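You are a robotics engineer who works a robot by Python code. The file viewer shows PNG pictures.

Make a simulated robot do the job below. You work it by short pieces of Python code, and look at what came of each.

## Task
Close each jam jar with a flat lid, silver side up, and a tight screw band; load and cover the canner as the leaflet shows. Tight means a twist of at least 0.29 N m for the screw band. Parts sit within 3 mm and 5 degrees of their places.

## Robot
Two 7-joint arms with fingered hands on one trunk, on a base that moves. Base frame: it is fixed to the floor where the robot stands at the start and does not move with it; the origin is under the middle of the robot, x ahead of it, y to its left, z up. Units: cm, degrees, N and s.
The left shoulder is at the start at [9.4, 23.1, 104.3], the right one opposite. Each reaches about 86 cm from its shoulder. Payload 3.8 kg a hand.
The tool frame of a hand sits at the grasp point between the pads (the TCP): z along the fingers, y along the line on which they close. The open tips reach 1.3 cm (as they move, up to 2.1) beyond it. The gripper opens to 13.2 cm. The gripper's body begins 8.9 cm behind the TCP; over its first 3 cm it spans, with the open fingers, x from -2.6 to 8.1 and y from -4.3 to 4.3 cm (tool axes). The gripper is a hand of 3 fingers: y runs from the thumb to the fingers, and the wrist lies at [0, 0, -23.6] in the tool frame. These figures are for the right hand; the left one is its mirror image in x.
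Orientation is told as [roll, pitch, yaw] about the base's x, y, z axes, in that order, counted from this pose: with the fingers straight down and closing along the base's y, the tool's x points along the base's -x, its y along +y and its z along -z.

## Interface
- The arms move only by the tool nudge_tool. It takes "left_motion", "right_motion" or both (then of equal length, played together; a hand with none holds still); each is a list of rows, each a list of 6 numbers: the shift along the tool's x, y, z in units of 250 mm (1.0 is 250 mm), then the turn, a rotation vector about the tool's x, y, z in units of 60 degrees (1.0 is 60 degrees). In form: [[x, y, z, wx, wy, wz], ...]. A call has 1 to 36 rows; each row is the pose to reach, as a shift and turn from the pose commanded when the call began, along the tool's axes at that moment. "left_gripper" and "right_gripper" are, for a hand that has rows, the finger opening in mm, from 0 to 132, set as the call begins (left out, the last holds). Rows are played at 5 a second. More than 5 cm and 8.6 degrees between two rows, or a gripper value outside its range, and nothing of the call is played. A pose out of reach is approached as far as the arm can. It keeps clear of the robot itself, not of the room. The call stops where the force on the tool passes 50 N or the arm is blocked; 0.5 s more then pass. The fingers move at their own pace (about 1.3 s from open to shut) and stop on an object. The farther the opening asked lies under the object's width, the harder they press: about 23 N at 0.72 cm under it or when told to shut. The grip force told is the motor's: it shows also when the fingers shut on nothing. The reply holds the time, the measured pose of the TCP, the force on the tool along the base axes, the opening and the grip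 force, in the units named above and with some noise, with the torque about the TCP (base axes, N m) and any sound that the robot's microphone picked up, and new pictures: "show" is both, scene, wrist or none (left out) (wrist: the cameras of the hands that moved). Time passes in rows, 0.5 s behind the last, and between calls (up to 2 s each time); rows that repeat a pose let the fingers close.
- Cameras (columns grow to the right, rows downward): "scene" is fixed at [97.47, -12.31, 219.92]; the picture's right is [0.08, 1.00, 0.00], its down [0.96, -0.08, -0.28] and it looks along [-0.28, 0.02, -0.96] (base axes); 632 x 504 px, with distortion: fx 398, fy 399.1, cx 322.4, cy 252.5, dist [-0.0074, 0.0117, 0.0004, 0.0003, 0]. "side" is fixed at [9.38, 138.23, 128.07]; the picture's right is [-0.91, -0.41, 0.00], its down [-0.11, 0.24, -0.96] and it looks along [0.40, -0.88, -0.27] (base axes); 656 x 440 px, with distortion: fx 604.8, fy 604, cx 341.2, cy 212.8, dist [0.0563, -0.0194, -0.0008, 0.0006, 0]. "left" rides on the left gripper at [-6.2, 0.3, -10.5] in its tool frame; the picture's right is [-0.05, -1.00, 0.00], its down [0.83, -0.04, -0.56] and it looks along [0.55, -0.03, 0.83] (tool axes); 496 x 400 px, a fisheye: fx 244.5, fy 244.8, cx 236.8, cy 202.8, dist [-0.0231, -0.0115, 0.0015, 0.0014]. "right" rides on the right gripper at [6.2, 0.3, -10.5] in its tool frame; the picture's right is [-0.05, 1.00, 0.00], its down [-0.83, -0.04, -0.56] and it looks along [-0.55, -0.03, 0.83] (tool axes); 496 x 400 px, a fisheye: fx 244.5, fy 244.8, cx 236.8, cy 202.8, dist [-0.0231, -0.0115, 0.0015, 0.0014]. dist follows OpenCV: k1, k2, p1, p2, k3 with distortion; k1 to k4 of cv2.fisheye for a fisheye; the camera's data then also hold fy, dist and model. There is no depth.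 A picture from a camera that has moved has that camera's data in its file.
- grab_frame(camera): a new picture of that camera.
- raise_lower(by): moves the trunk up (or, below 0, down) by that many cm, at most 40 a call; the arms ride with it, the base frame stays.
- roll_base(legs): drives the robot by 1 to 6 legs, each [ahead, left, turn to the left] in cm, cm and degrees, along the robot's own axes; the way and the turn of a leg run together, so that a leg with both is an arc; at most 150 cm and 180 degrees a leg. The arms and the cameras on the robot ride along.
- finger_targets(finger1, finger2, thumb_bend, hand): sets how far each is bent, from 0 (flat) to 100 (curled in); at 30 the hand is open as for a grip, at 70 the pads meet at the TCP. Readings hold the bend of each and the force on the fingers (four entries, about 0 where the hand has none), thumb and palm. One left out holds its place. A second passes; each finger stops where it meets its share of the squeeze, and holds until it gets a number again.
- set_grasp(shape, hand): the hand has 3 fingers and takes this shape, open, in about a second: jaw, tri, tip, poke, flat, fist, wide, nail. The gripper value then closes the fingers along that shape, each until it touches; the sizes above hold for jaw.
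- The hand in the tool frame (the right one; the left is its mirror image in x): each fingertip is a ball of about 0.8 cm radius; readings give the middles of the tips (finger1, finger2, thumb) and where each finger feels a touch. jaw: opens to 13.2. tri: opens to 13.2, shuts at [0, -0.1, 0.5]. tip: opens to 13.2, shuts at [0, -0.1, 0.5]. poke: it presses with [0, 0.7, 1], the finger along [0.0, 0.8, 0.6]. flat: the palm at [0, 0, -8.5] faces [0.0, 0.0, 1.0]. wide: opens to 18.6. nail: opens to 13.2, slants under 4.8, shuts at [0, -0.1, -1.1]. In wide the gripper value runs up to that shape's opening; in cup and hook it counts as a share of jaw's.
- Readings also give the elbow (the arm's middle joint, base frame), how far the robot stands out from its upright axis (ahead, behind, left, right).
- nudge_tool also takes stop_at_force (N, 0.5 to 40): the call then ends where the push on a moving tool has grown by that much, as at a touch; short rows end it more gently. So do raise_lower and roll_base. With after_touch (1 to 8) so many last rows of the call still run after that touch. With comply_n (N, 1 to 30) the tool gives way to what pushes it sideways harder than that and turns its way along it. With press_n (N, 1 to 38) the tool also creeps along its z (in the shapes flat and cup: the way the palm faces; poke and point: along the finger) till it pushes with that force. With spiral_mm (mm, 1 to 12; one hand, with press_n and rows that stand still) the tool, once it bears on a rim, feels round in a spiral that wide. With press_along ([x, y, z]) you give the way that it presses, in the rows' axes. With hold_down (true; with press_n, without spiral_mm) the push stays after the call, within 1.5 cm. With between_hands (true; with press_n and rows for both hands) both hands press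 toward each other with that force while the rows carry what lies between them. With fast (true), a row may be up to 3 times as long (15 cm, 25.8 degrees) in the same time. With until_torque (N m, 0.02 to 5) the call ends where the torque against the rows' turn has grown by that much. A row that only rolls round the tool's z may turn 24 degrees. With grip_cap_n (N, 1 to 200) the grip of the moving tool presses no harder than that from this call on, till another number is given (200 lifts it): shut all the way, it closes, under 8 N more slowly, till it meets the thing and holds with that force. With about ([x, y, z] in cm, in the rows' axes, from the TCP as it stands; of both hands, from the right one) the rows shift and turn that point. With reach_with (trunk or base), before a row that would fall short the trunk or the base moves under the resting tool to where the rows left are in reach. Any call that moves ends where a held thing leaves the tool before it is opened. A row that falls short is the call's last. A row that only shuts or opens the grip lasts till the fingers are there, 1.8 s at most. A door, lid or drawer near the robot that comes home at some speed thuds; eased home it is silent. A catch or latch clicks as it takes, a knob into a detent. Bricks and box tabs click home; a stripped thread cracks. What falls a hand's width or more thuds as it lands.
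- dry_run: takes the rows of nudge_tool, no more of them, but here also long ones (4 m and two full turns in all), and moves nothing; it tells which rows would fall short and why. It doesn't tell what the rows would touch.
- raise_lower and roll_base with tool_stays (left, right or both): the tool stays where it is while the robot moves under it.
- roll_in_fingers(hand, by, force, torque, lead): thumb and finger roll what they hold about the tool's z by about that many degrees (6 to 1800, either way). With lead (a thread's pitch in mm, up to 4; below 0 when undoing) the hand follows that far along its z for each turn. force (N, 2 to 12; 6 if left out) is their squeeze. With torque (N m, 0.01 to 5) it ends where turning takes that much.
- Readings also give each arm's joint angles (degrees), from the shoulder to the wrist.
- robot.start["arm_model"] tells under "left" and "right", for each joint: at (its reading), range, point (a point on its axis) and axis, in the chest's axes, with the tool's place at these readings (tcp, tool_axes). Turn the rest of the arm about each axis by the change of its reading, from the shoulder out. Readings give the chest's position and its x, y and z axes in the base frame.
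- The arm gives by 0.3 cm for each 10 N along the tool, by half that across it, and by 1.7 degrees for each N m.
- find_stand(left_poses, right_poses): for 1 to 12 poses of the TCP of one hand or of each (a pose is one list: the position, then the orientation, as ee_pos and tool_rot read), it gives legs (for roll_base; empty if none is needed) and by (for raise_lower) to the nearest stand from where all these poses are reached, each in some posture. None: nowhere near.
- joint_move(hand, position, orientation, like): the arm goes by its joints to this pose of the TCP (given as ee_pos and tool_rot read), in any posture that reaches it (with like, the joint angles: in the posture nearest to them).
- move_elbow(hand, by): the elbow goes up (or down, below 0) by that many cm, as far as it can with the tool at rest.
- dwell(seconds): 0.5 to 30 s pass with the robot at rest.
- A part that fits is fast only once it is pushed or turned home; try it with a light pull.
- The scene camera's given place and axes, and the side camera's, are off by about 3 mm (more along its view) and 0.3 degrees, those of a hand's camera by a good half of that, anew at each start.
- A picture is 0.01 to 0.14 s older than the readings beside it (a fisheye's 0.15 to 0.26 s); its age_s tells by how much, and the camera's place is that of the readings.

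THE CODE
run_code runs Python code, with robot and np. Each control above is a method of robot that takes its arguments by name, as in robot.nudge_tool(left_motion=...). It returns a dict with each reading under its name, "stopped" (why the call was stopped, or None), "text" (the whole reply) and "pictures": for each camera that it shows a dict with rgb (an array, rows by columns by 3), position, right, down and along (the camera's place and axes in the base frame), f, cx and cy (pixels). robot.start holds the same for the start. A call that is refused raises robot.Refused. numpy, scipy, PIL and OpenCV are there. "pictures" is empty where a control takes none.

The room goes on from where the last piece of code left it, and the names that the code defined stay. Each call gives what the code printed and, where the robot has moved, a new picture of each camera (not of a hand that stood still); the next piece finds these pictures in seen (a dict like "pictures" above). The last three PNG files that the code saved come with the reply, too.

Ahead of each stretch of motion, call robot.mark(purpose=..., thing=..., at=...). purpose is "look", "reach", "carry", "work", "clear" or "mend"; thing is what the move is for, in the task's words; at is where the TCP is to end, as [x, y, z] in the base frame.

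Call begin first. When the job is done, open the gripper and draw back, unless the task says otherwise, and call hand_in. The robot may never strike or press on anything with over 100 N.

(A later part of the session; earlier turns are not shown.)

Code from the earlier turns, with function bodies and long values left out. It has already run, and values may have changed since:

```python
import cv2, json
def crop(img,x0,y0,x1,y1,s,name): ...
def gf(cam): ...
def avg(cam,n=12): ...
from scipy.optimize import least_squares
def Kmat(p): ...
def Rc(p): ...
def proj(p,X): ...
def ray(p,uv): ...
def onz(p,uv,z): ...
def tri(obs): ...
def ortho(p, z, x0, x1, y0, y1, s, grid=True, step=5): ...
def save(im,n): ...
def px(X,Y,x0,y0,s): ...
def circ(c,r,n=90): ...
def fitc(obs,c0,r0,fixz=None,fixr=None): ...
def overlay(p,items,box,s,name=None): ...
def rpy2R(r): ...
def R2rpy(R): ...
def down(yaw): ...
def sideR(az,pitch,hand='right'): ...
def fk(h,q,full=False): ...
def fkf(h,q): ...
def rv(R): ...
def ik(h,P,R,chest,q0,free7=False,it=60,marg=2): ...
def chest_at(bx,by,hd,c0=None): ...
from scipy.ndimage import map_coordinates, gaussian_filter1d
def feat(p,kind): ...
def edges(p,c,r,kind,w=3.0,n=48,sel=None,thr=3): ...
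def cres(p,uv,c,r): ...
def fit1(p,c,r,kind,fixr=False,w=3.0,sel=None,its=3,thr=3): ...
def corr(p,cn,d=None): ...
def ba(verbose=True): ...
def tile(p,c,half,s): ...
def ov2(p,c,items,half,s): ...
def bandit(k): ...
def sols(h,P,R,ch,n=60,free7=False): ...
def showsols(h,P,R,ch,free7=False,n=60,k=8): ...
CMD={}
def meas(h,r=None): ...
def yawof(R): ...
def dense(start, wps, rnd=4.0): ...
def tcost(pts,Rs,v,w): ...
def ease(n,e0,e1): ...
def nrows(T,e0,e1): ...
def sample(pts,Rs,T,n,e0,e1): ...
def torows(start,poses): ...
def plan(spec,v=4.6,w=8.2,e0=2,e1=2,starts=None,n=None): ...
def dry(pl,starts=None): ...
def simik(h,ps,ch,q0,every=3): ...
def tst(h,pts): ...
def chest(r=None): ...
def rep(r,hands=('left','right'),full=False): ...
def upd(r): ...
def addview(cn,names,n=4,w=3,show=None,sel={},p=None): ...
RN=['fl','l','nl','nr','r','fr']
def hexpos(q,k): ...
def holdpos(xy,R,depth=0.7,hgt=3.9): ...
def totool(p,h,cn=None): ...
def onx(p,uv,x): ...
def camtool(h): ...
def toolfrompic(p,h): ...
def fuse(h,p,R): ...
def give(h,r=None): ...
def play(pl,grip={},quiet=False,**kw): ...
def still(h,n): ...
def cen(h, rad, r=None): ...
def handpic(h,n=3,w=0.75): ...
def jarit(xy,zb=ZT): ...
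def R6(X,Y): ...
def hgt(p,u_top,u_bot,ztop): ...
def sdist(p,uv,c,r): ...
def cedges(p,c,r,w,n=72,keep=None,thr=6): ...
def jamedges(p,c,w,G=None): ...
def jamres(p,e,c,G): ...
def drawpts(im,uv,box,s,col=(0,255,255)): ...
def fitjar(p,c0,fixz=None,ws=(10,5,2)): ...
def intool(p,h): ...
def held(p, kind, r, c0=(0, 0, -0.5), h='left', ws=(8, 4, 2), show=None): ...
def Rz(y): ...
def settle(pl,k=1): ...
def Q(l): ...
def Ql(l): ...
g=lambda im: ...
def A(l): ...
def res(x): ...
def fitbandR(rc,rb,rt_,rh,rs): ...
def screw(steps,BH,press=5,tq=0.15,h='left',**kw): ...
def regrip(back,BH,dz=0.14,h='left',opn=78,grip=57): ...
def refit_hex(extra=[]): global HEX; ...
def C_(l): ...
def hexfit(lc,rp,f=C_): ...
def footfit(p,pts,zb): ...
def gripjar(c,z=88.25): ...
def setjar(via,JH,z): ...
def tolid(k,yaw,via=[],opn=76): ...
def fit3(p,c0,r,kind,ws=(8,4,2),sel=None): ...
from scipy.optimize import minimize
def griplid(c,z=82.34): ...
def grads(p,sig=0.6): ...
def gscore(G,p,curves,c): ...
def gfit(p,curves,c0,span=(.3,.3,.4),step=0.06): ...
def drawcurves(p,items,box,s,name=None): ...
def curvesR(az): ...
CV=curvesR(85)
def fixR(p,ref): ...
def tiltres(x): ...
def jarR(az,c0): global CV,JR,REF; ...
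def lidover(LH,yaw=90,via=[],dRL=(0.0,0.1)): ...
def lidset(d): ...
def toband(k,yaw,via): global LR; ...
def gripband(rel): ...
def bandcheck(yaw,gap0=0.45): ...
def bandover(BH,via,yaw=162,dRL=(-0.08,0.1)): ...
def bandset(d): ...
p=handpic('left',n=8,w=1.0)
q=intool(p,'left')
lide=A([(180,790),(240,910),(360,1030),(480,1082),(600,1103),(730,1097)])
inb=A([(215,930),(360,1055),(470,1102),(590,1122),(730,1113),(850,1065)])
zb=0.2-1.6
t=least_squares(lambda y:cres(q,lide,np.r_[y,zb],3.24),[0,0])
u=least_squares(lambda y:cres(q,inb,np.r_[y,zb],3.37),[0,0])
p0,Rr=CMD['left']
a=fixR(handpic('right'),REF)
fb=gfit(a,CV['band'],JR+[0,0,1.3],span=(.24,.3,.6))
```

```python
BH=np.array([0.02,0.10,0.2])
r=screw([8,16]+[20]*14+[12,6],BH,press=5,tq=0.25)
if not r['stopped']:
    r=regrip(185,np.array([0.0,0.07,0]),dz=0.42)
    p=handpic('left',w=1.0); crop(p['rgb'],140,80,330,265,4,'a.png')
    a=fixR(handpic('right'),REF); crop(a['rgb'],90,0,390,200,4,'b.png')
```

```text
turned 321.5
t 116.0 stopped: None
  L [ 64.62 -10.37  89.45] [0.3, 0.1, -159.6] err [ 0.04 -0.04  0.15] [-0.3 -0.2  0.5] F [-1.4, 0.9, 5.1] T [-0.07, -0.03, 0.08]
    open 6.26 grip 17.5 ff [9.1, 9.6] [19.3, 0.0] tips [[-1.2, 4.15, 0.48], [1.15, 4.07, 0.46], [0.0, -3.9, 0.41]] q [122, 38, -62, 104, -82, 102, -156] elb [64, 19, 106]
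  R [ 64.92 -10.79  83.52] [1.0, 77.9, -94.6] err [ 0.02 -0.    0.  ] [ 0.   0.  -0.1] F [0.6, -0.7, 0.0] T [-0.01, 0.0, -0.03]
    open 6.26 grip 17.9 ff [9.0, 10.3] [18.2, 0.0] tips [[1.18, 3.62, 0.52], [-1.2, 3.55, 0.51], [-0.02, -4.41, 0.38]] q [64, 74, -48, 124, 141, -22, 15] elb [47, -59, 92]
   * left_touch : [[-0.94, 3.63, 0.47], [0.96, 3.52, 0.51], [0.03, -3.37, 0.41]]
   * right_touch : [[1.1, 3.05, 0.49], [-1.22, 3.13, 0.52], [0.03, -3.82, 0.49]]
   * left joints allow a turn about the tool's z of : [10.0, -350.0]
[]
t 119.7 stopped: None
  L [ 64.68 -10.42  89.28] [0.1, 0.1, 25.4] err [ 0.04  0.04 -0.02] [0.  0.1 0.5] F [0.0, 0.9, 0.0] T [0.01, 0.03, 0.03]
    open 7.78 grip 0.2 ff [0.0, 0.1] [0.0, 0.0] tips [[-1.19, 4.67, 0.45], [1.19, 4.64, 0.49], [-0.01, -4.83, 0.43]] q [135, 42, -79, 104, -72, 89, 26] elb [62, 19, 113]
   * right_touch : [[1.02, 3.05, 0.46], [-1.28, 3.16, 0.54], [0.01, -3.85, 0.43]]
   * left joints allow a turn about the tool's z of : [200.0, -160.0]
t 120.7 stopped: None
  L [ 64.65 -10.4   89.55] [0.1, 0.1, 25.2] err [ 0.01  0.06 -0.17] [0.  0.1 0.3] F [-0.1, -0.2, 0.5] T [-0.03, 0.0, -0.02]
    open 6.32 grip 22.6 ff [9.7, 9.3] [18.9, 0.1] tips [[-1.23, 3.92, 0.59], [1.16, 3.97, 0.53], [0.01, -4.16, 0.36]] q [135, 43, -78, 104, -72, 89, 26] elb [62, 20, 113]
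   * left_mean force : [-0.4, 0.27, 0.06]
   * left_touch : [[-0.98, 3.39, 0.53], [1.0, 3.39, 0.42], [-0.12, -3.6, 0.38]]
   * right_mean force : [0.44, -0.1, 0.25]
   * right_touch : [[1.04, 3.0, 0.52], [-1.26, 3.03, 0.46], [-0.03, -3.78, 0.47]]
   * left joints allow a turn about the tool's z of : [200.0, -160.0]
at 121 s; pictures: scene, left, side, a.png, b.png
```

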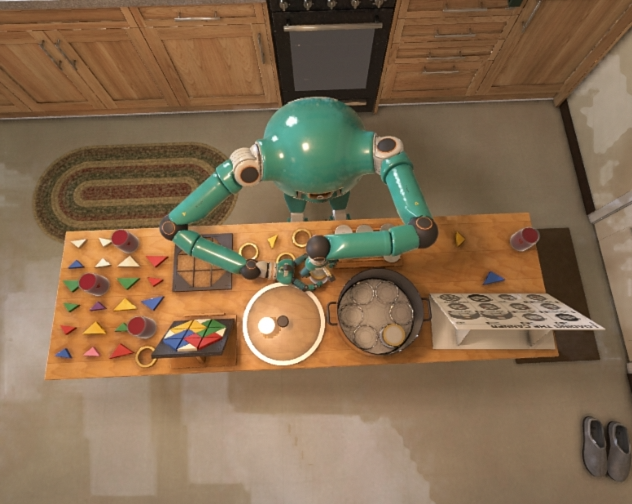

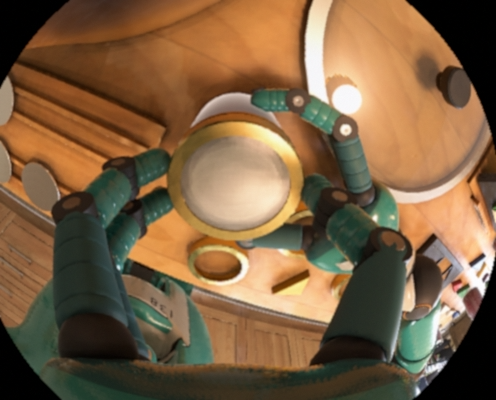

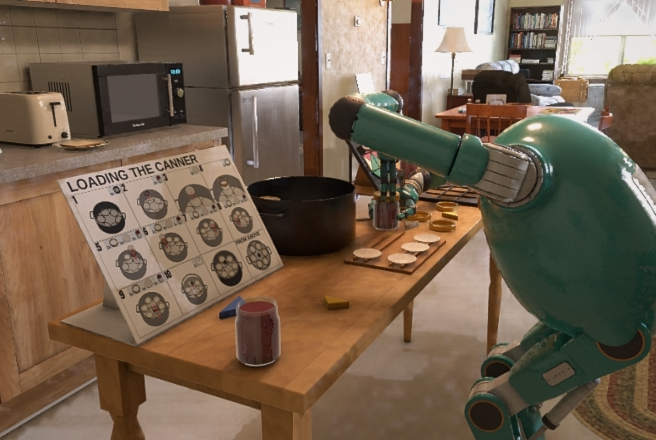

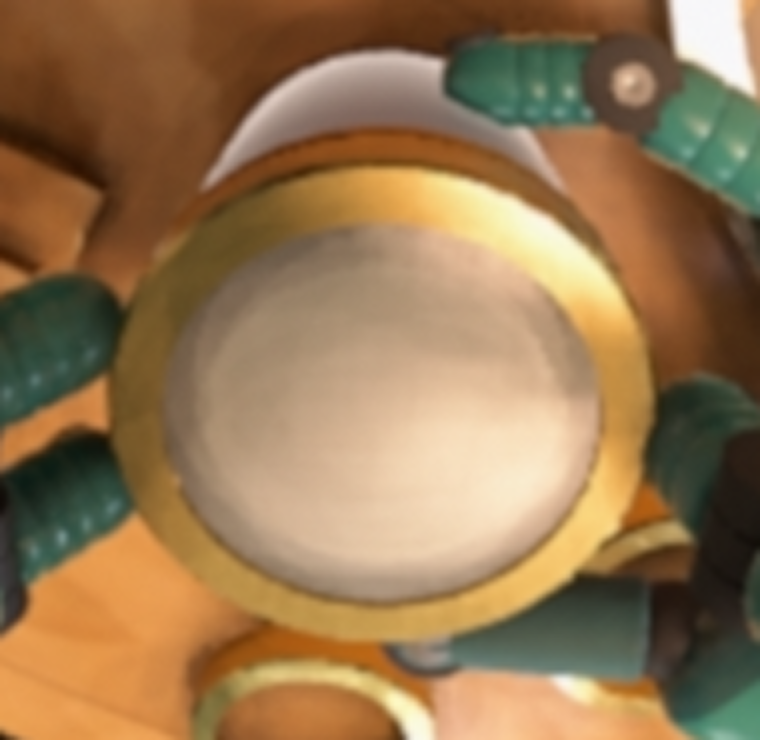

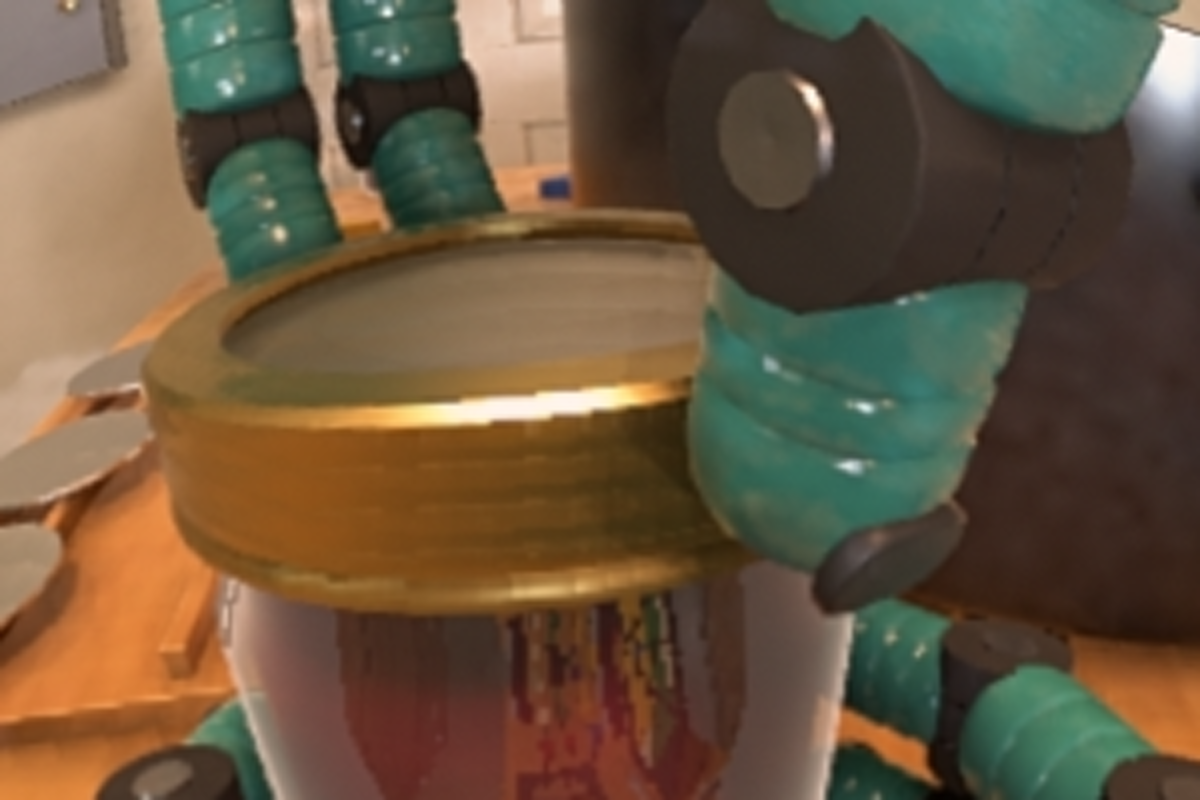

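```python
CB=[(0,2.72,0,360,2),(-0.05,3.48,130,230,0.6),(-1.55,3.53,-40,40,0.6)]
def bandhand(z0=0.1):
    p=handpic('left',w=1.0); q=intool(p,'left'); f=gfit(q,CB,[0,0,z0],span=(.36,.24,.48)); drawcurves(q,[(CB,f[0],(0,255,0))],(150,85,320,255),4,'a.png'); print('band in hand',f); return f[0]
BH=bandhand()
r=screw([5,9,10,10,10,10,10,10,10,10,10,8,7,6,5]+[3]*18,BH*[0.7,1,1],press=4,tq=0.36)
```

```text
band in hand (array([ 0.05, -0.12,  0.08]), np.float64(5.65))
turned 140.6
t 125.2 stopped: stopped in row 20 (left hand): the torque grew by the amount asked; the commanded pose is now the measured one
  L [ 64.69 -10.52  89.41] [-0.1, -0.3, -115.6] err [-0.16  0.02  0.05] [-0.3  0.2  0.4] F [-1.3, -0.1, 1.6] T [0.03, -0.04, 0.25]
    open 6.32 grip 19.3 ff [9.4, 9.7] [19.9, 0.0] tips [[-1.23, 3.92, 0.59], [1.2, 3.84, 0.55], [0.01, -4.16, 0.36]] q [125, 39, -65, 103, -80, 99, -112] elb [63, 19, 107]
  R [ 65.01 -10.68  83.42] [0.4, 78.0, -96.1] err [ 0.11  0.11 -0.1 ] [ 0.1  0.1 -1.1] F [-0.2, 0.0, -0.6] T [0.04, 0.02, -0.25]
    open 6.36 grip 20.1 ff [10.5, 11.5] [21.2, 0.1] tips [[1.2, 3.46, 0.53], [-1.14, 3.48, 0.45], [0.05, -4.46, 0.53]] q [64, 74, -48, 125, 140, -20, 15] elb [47, -59, 93]
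   * left_touch : [[-0.97, 3.38, 0.54], [1.03, 3.28, 0.59], [-0.13, -3.5, 0.34]]
   * right_touch : [[1.13, 3.02, 0.45], [-1.2, 3.01, 0.37], [0.06, -3.88, 0.45]]
   * left joints allow a turn about the tool's z of : [60.0, -290.0]
['stopped in row 20 (left hand): the torque grew by the amount asked; the commanded pose is now the measured one']
at 125 s; pictures: scene, left, side, a.png
```

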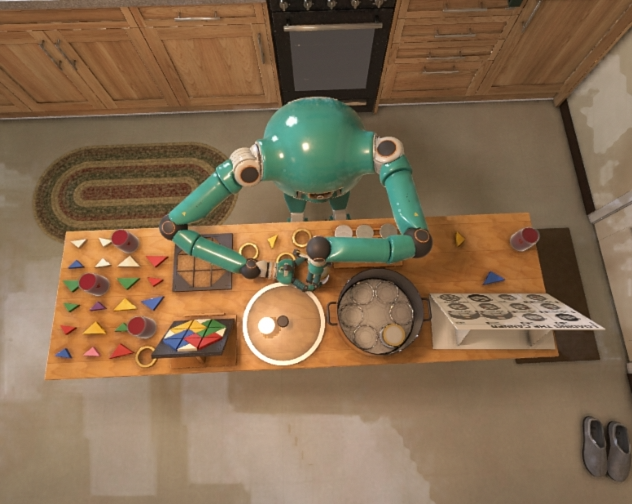

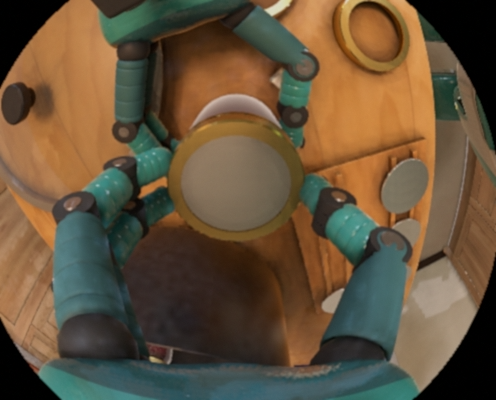

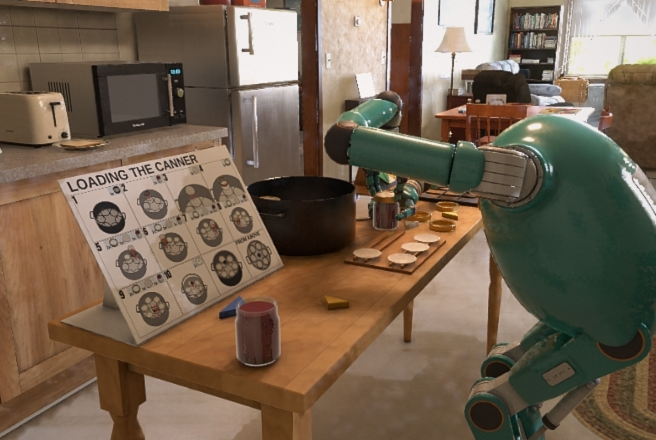

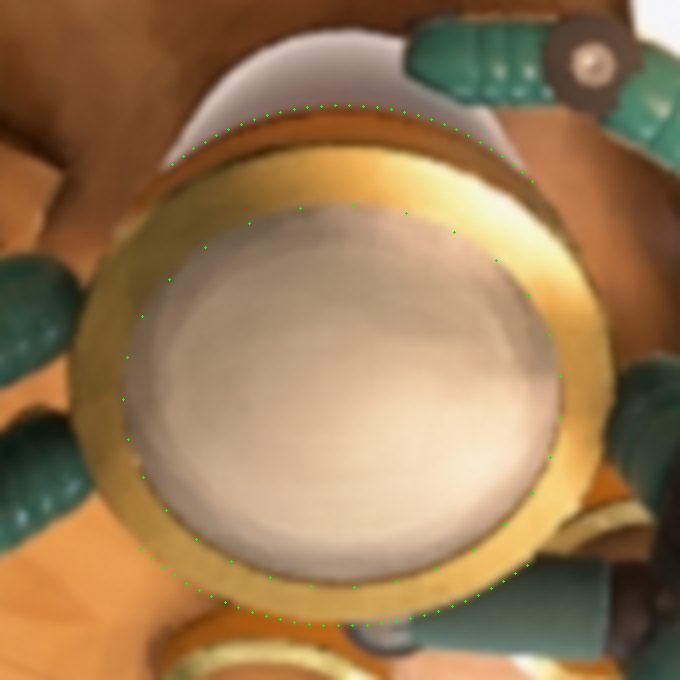

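```python
r=screw([1.0,1.0,0],BH,press=None,tq=None)
BH=bandhand()
```

```text
turned 1.0
t 125.9 stopped: None
  L [ 64.69 -10.5   89.42] [0.0, -0.3, -117.0] err [-0.16  0.04  0.01] [-0.3  0.1  1. ] F [-1.0, 0.1, 0.2] T [0.07, 0.01, 0.43]
    open 6.32 grip 19.3 ff [9.0, 10.3] [19.0, 0.0] tips [[-1.23, 3.92, 0.59], [1.2, 3.84, 0.55], [0.01, -4.16, 0.36]] q [125, 39, -65, 103, -80, 100, -114] elb [63, 19, 108]
  R [ 65.03 -10.67  83.42] [0.4, 77.9, -96.3] err [ 0.13  0.12 -0.1 ] [ 0.   0.1 -1.3] F [1.0, 1.2, -0.3] T [0.03, 0.0, -0.41]
    open 6.36 grip 20.6 ff [10.5, 11.6] [21.5, 0.1] tips [[1.2, 3.46, 0.53], [-1.14, 3.48, 0.45], [0.05, -4.46, 0.53]] q [64, 74, -48, 125, 140, -20, 15] elb [47, -59, 93]
   * left_touch : [[-0.93, 3.36, 0.52], [1.01, 3.37, 0.48], [-0.04, -3.55, 0.46]]
   * right_touch : [[1.08, 2.98, 0.45], [-1.21, 3.04, 0.34], [-0.03, -3.85, 0.53]]
   * left joints allow a turn about the tool's z of : [50.0, -310.0]
[]
band in hand (array([ 0.06, -0.13, -0.01]), np.float64(5.57))
at 126 s; pictures: scene, side, a.png
```

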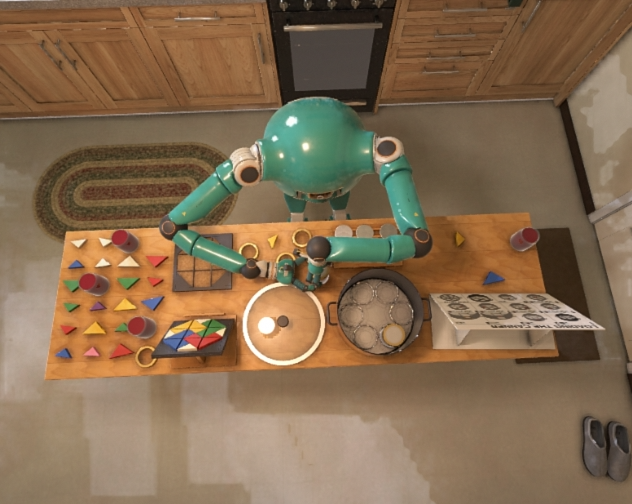

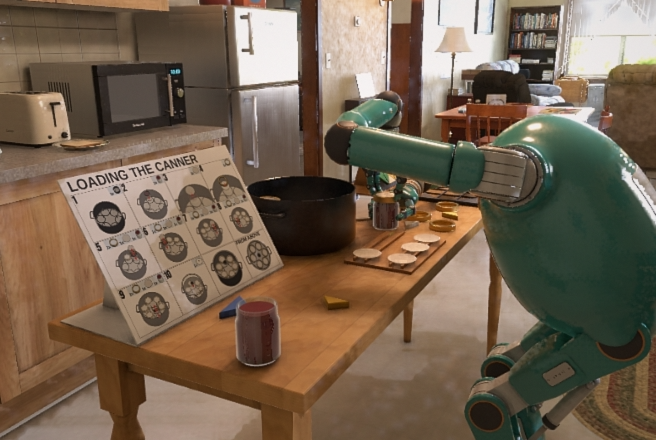

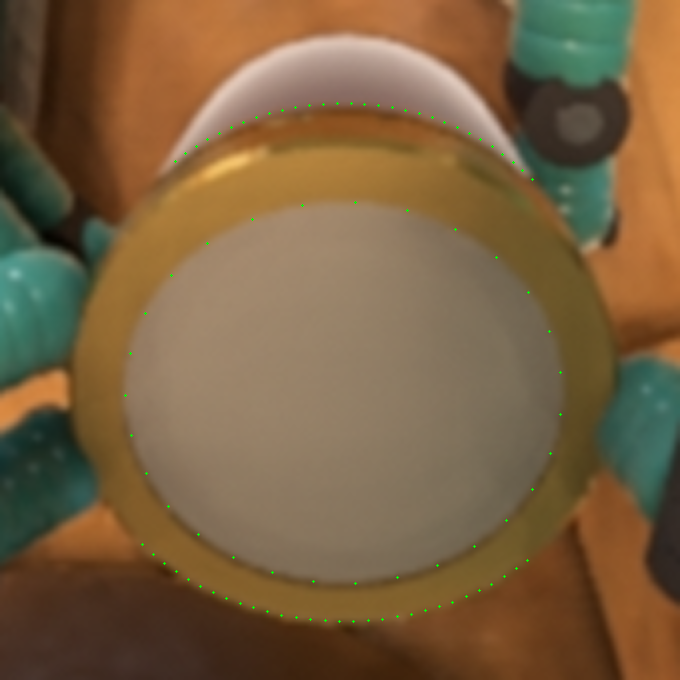

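```python
HEX=np.array([80.74,7.93,8.58,-2.15,84.1,3.96])
def toring(k,yaw,JH,via,zb,ztop=None,zin=99):
    c=hexpos(HEX,k); t=c-Rz(yaw)@JH
    p0=CMD['left'][0]; y0=yawof(CMD['left'][1]); zc=93.3+zb+2.3
    pl=settle(plan({'left':[([p0[0],p0[1],93],0,2),([p0[0]+0.3,p0[1]+0.3,zc+.2],None,4)]+via+[([t[0],t[1],zin],(yaw-y0+90)%360-90,3),([t[0],t[1],84.1+zb+1.3],0)]},v=4.2,e0=2,e1=3))
    d=dry(pl).split('\n')[0]; print(d,len(pl['left']))
    for p,R in pl['left']:
        rr=np.linalg.norm(p[:2]-HEX[:2])
        if 9.4<rr<18.2 and p[2]-zb<94.6: print('LOW over rim',p,rr)
    return pl,t
def goring(pl,t,opn=96):
    robot.mark(purpose='clear',thing='jam jar',at=[float(x) for x in CMD['right'][0]])
    r=play({'right':still('right',1)},grip={'right':opn},quiet=True)
    robot.mark(purpose='carry',thing='jam jar',at=[float(t[0]),float(t[1]),90.5])
    r=play(pl); return ringlook()
def ringlook():
    global pC
    pC=handpic('left',n=6,w=0.6); lc=corr(pC,'left'); pp=dict(lc); pp['rgb']=g(lc['rgb'])
    overlay(pp,[(hexpos(HEX,k),HEX[5]) for k in RN],(80,30,400,300),4.5,'a.png'); print('tool',pC['tool'][0]); return lc
pl,t=toring('fr',-42,BH,[([79,1.5,105.2],None,5)],9.45)
lc=goring(pl,t)
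```

```text
every row is in reach 15
t 130.9 stopped: None
  L [88.09  3.88 94.68] [-0.4, 0.1, -41.8] err [ 0.04  0.38 -0.17] [-0.2  0.3  0.2] F [0.3, -0.4, -4.3] T [0.0, 0.0, 0.02]
    open 6.32 grip 18.9 ff [10.1, 9.3] [18.4, 0.0] tips [[-1.23, 3.92, 0.59], [1.2, 3.84, 0.55], [0.01, -4.16, 0.36]] q [135, 40, -83, 45, -76, 100, -97] elb [63, 18, 112]
   * left_touch : [[-0.98, 3.35, 0.53], [0.96, 3.33, 0.49], [-0.08, -3.6, 0.37]]
   * left joints allow a turn about the tool's z of : [70.0, -270.0]
tool [88.06  3.66 94.67]
at 131 s; pictures: scene, right, left, side, a.png
```

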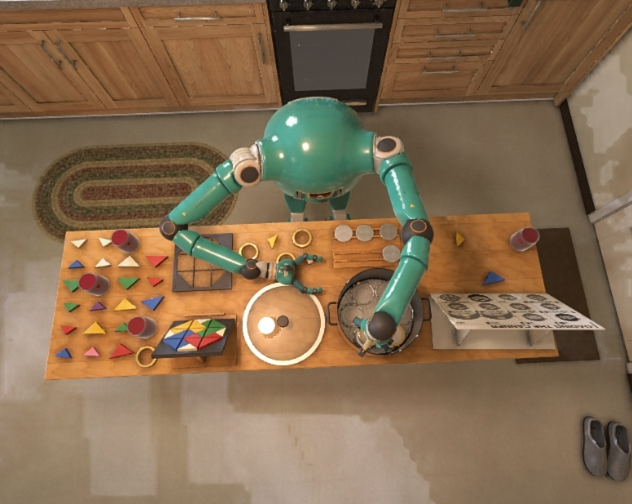

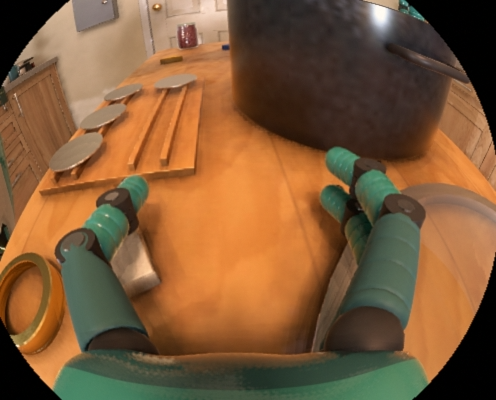

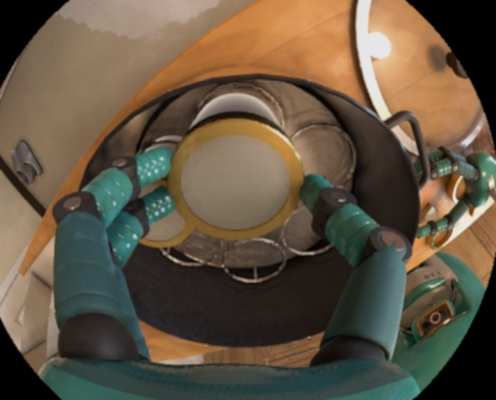

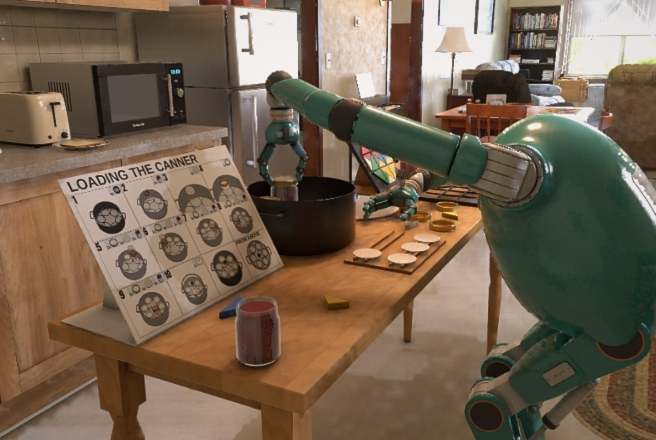

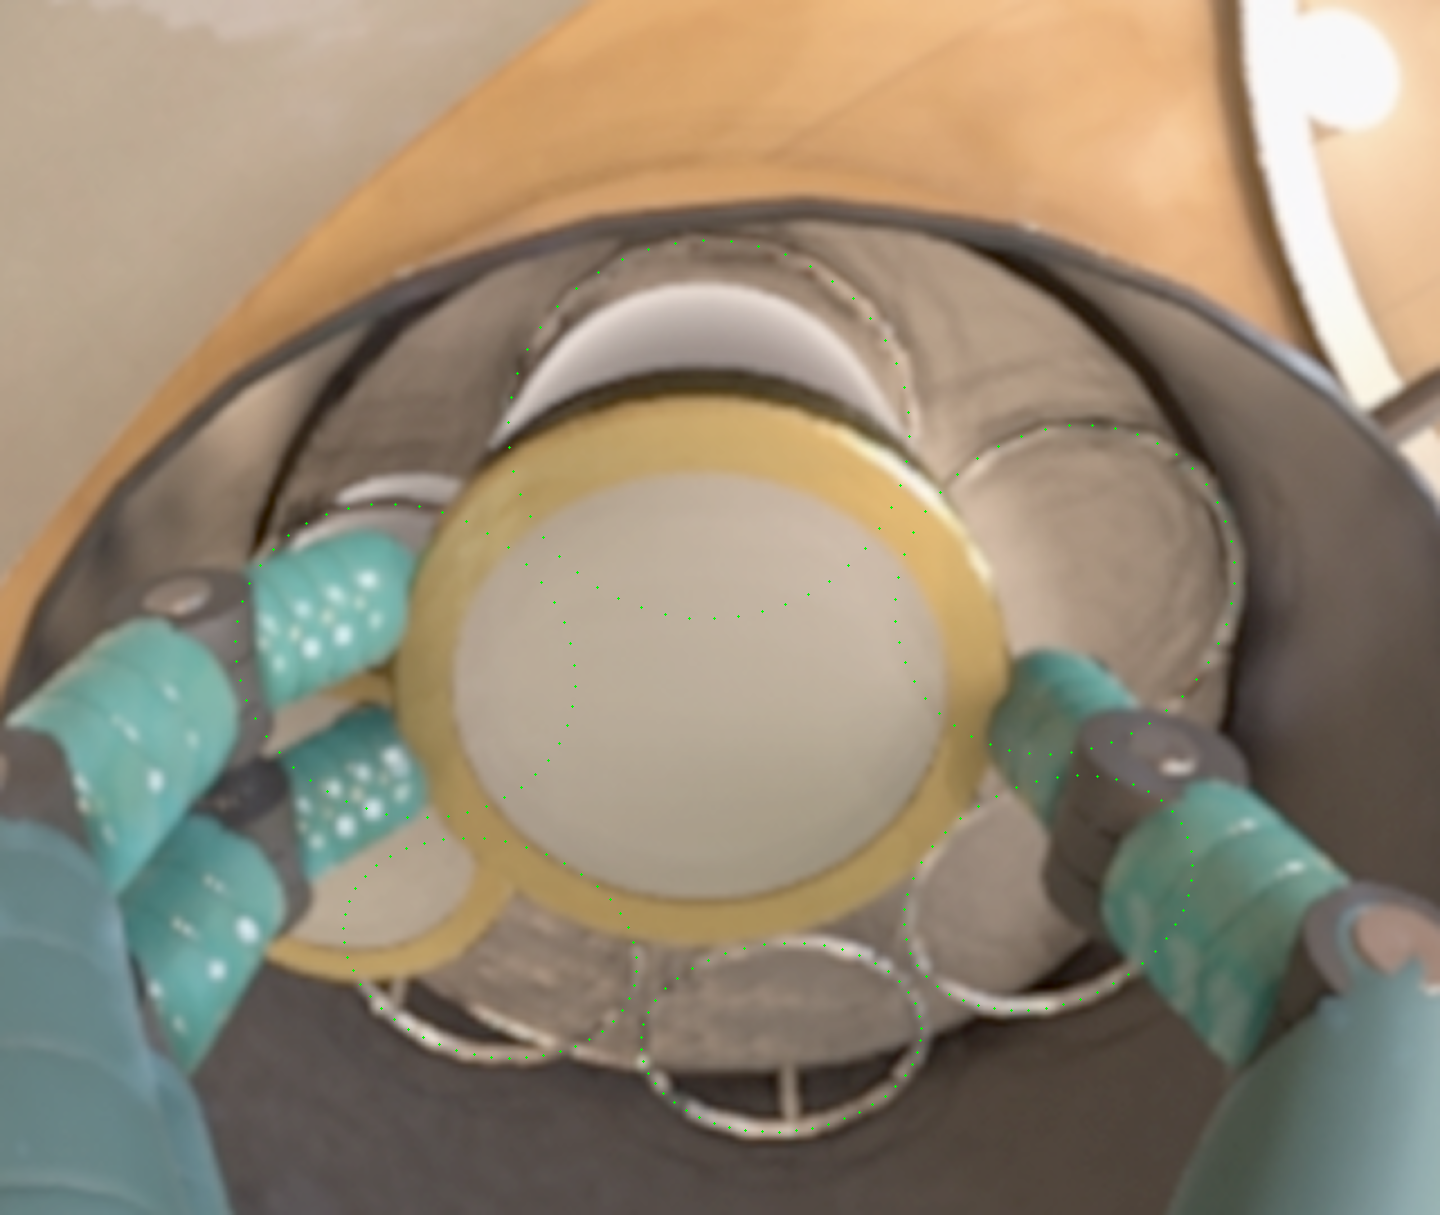

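```python
def ringoff(k,rp,foot,zb):
    lc=corr(pC,'left'); d,e=hexfit(lc,rp); f,e2=footfit(pC,C_(foot),-zb); P_,R_=pC['tool']
    fw=P_+R_@np.array([-f[0],f[1],zb]); t=hexpos(HEX,k)+d
    own=least_squares(lambda y:cres(lc,C_(rp[k]),np.r_[y,t[2]],HEX[5]),t[:2]).x if k in rp else t[:2]
    print('hex shift',d,round(e,2),'foot in tool',f,round(e2,2),'move',(t-fw)[:2],'by own ring',own-fw[:2]); return (t[:2]+own)/2-fw[:2]
rp={'fr':[(522,370),(555,305),(620,258),(700,238),(790,252),(860,300),(900,365),(912,430)],'r':[(955,485),(1030,435),(1100,425),(1180,455),(1228,520),(1238,590),(1215,665)],
'nl':[(645,1060),(690,1115),(780,1133),(870,1110),(922,1040),(885,965),(810,940)],'nr':[(912,930),(950,990),(1030,1008),(1120,980)],'l':[(375,1000),(440,1042),(520,1057),(600,1030),(637,970)]}
mv=ringoff('fr',rp,[(570,335),(635,296),(705,284),(780,302),(840,350)],9.45)
print(bandhand(0))
```

```text
hex shift [-0.01 -0.08  0.03] 0.47 foot in tool [-0.04 -0.03] 0.44 move [ 0.02 -0.37] by own ring [ 0.04 -0.36]
band in hand (array([ 0.03, -0.11, -0.13]), np.float64(5.75))
[ 0.03 -0.11 -0.13]
at 131 s; pictures: a.png
```

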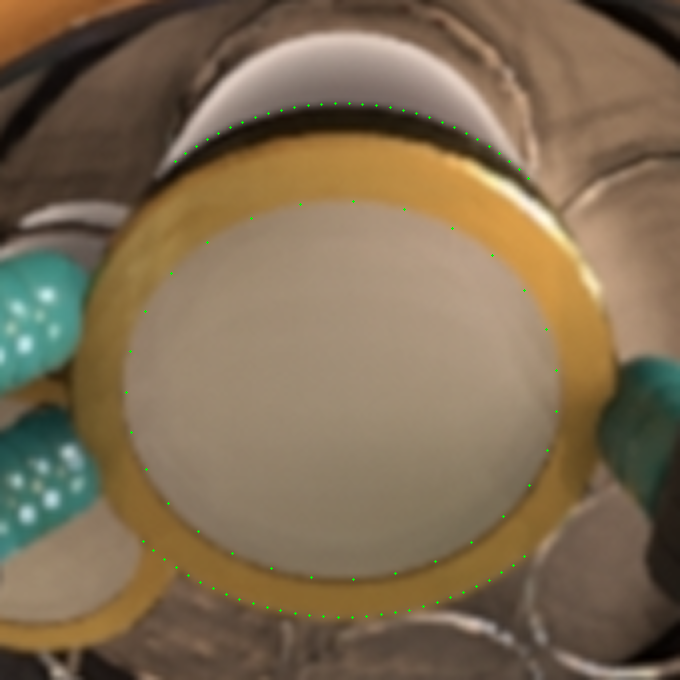

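```python
def lower(mv,zc):
    p0,Rr=CMD['left']; t=p0[:2]+mv
    zs=np.r_[p0[2]-0.1,p0[2]-0.35,np.arange(p0[2]-0.8,zc+0.7,-0.5),np.arange(zc+0.6,zc-0.8,-0.17)]
    r=play({'left':[(np.array([t[0],t[1],z]),Rr) for z in zs]},stop_at_force=4.5); return r
r=lower(mv,90.6)
```

```text
t 134.3 stopped: stopped in row 15 (left hand): the force on the tool changed by as much as was asked; the commanded pose now lies on the row's line, as far along as the tool got
  L [87.89  3.4  90.64] [-0.2, 0.0, -41.8] err [-0.2   0.17  0.8 ] [-0.1  0.1  0.2] F [0.1, 0.0, -2.9] T [0.06, -0.07, 0.02]
    open 6.3 grip 19.0 ff [10.3, 9.3] [18.6, 0.0] tips [[-1.23, 3.92, 0.59], [1.2, 3.84, 0.55], [0.01, -4.16, 0.36]] q [132, 41, -86, 50, -75, 95, -94] elb [63, 19, 111]
   * left_touch : [[-1.01, 3.41, 0.5], [1.0, 3.26, 0.49], [-0.11, -3.55, 0.43]]
   * left joints allow a turn about the tool's z of : [70.0, -270.0]
at 134 s; pictures: scene, left, side
```

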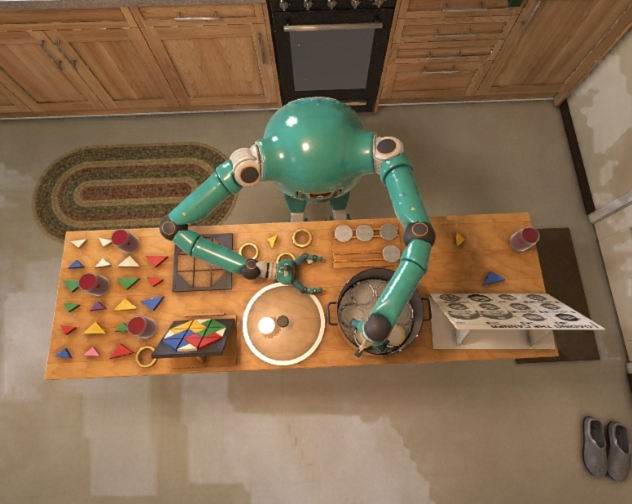

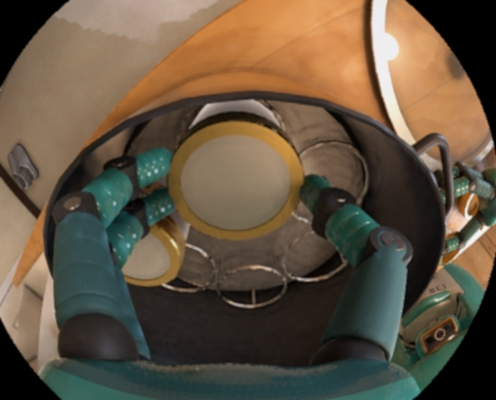

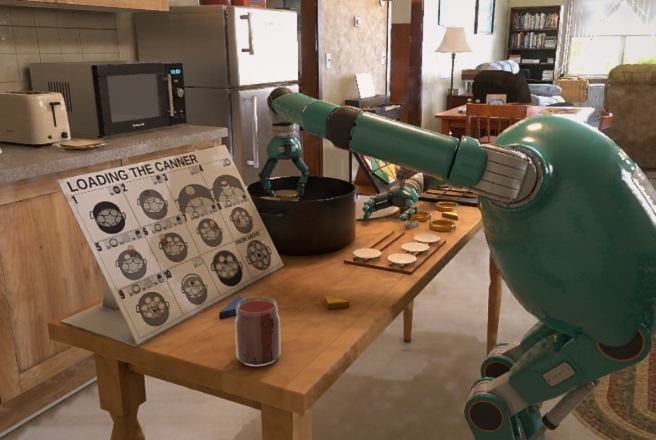

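```python
def hexauto(p,ks,show=None):
    lc=corr(p,'left'); im=p['rgbf']; I=cv2.GaussianBlur(np.log(im.mean(2)+20).astype(np.float32),(0,0),0.5)
    r_,g_,b_=im[...,0],im[...,1],im[...,2]
    bad=((g_>r_*1.02)|((r_-b_)>0.5*r_)).astype(np.uint8)
    q=intool(p,'left'); poly=cv2.convexHull(np.vstack([proj(q,circ([0,0,0],3.6)),proj(q,circ([0,0,-9.2],3.5))]).astype(np.int32)); cv2.fillConvexPoly(bad,poly,1)
    for s in(1,-1):
        for x in((-1.2,1.2) if s>0 else (0,)):
            pts=np.vstack([proj(q,np.array([x,s*y,z])+1.15*np.array([[1,0,0],[-1,0,0],[0,1,0],[0,-1,0],[0,0,1],[0,0,-1],[.7,.7,0],[.7,-.7,0],[-.7,.7,0],[-.7,-.7,0]])) for y,z in((4.1,-.3),(4.9,1.8),(5.3,4.9))])
            cv2.fillConvexPoly(bad,cv2.convexHull(pts.astype(np.int32)),1)
    for k in FULL:
        c=hexpos(HEX,k); poly=cv2.convexHull(np.vstack([proj(lc,circ(np.r_[c[:2],90.5],3.6)),proj(lc,circ(np.r_[c[:2],84.5],3.6))]).astype(np.int32)); cv2.fillConvexPoly(bad,poly,1)
    inside=np.zeros_like(bad); cv2.fillConvexPoly(inside,cv2.convexHull(proj(lc,circ(np.r_[HEX[:2],93.3],13.4)).astype(np.int32)),1); bad|=1-inside
    bad=cv2.dilate(bad,np.ones((3,3),np.uint8))
    X=np.vstack([circ(hexpos(HEX,k),HEX[5],90) for k in ks]); U=proj(lc,X); X2=np.vstack([np.roll(circ(hexpos(HEX,k),HEX[5],90),1,0) for k in ks]); T=proj(lc,X2)-U; N=np.c_[T[:,1],-T[:,0]]/np.linalg.norm(T,axis=1)[:,None]
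    ok=bad[np.clip(U[:,1].round().astype(int),0,399),np.clip(U[:,0].round().astype(int),0,495)]==0; X=X[ok]; N=N[ok]
    def sc_(d):
        U=proj(lc,X+d); f=lambda V:map_coordinates(I,[V[:,1],V[:,0]],order=1)
        a,b,c=f(U),f(U+2.6*N),f(U-2.6*N); v=np.maximum(np.minimum(a-b,a-c),np.minimum(b-a,c-a)); return np.mean(np.log1p(np.maximum(v,0)/0.05))
    best=max(((sc_(np.array([x,y,z])),x,y,z) for x in np.arange(-.4,.41,.08) for y in np.arange(-.4,.41,.08) for z in np.arange(-.45,.46,.15)))
    s=minimize(lambda d:-sc_(d),best[1:],method='Nelder-Mead',options=dict(initial_simplex=np.array(best[1:])+np.vstack([np.zeros(3),0.04*np.eye(3)]),xatol=.004))
    if show:
        box=np.array([80,30,400,330]); im=cv2.resize(g(p['rgb'])[30:330,80:400],None,fx=4,fy=4,interpolation=cv2.INTER_CUBIC).copy(); drawpts(im,proj(lc,X+s.x),box,4,(0,255,0)); save(im,show)
    return s.x,round(-s.fun,2),len(X)
FULL=['fl']
print(hexauto(pC,RN)); 
p=handpic('left',n=6,w=0.6); d=hexauto(p,RN,'b.png'); b=bandhand(0); P_,R_=p['tool']
print(d,'band - ring',(P_+R_@(b*[-1,1,-1])-hexpos(HEX,'fr')-d[0]))
```

```text
(array([-0.07, -0.03, -0.16]), np.float64(1.58), 233)
band in hand (array([ 0.03, -0.11, -0.11]), np.float64(5.85))
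(array([-0.01,  0.22, -0.1 ]), np.float64(1.56), 244) band - ring [-0.12 -0.29  6.47]
at 134 s; pictures: b.png, a.png
```

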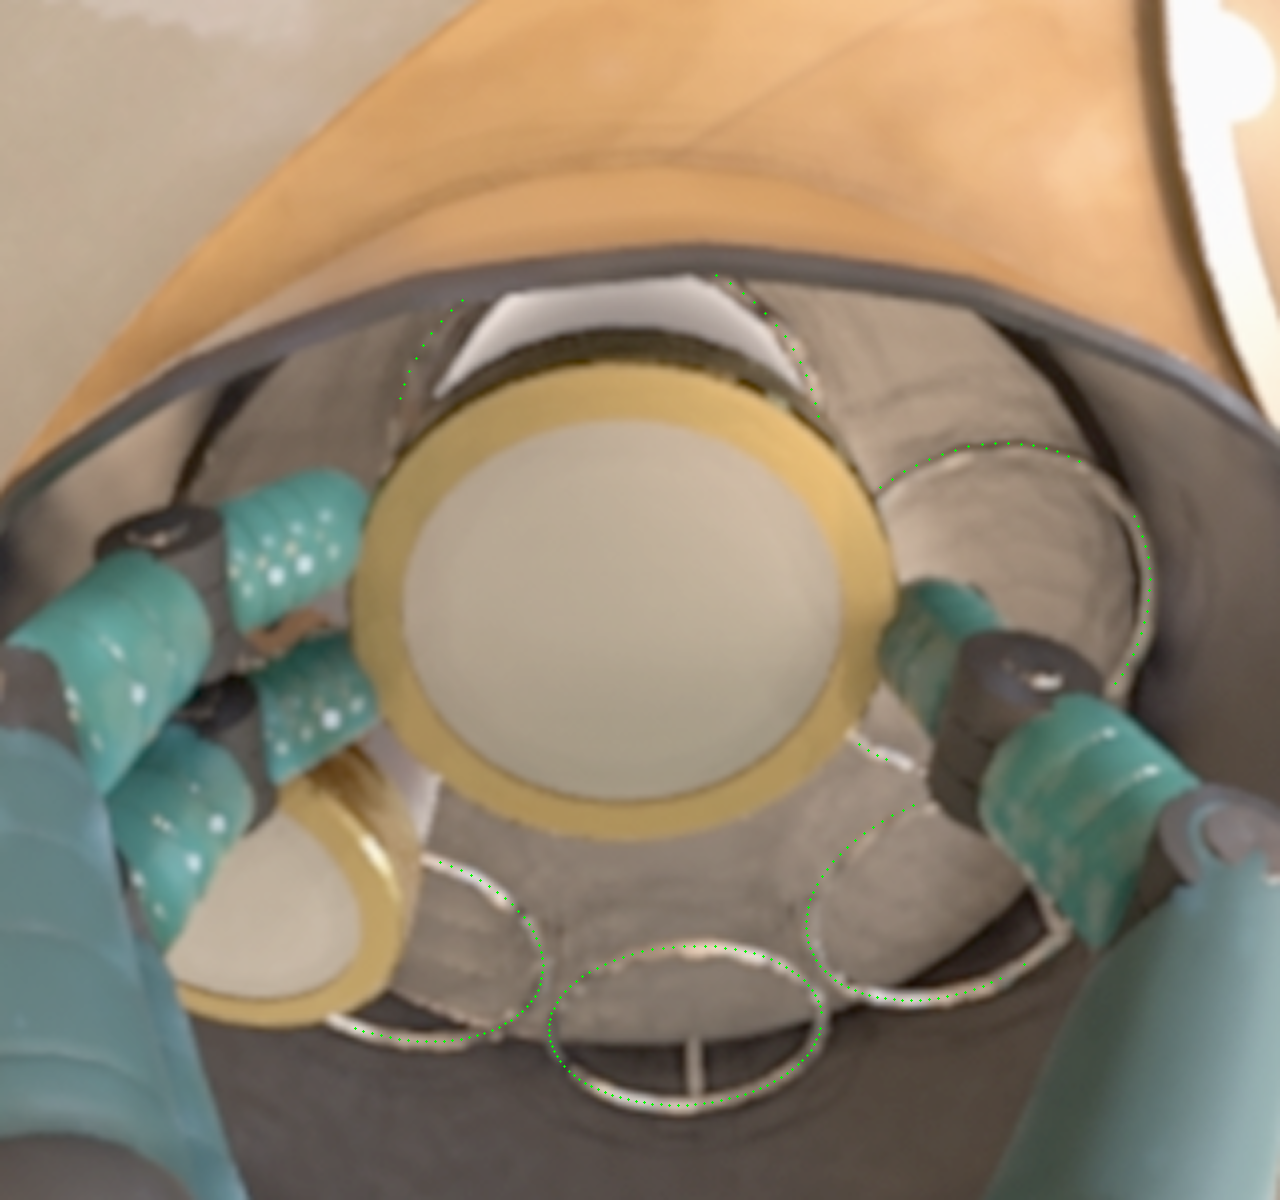

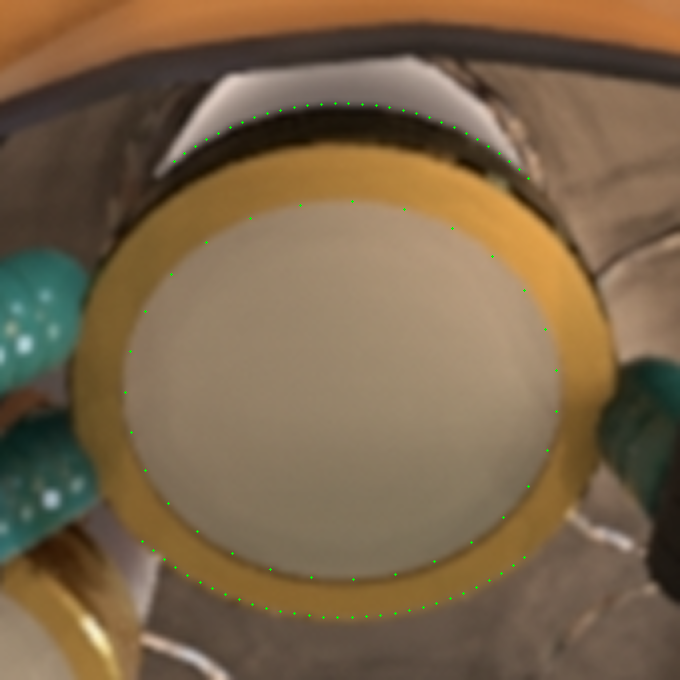

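```python
p0,Rr=CMD['left']; dd=np.array([0.11,0.2,0])
robot.mark(purpose='carry',thing='jam jar',at=[float(x) for x in p0+dd])
r=play({'left':[(p0+dd*0.3+[0,0,0.15],Rr),(p0+dd+[0,0,0.15],Rr),(p0+dd+[0,0,-0.05],Rr),(p0+dd+[0,0,-0.17],Rr),(p0+dd+[0,0,-0.17],Rr)]})
def placed(k):
    p=handpic('left',n=6,w=0.6); d=hexauto(p,RN,'b.png'); b=bandhand(0); P_,R_=p['tool']
    e=(P_+R_@(b*[-1,1,-1])-hexpos(HEX,k)-d[0]); print(d,'band - ring',e); return e
e=placed('fr')
```

```text
t 135.4 stopped: None
  L [88.12  3.48 90.52] [-0.2, 0.0, -41.8] err [ 0.12 -0.12 -0.04] [-0.1  0.1  0.2] F [-0.1, -0.8, -2.2] T [0.01, -0.01, 0.02]
    open 6.3 grip 19.0 ff [10.3, 9.2] [18.7, 0.0] tips [[-1.23, 3.92, 0.59], [1.2, 3.84, 0.55], [0.01, -4.16, 0.36]] q [132, 41, -86, 50, -75, 95, -95] elb [63, 19, 111]
   * left_touch : [[-0.94, 3.37, 0.47], [0.99, 3.32, 0.52], [-0.15, -3.57, 0.4]]
   * left joints allow a turn about the tool's z of : [70.0, -270.0]
band in hand (array([ 0.03, -0.11, -0.12]), np.float64(5.84))
(array([ 0.04,  0.12, -0.12]), np.float64(1.63), 244) band - ring [ 0.03 -0.07  6.43]
at 135 s; pictures: scene, side, b.png, a.png
```

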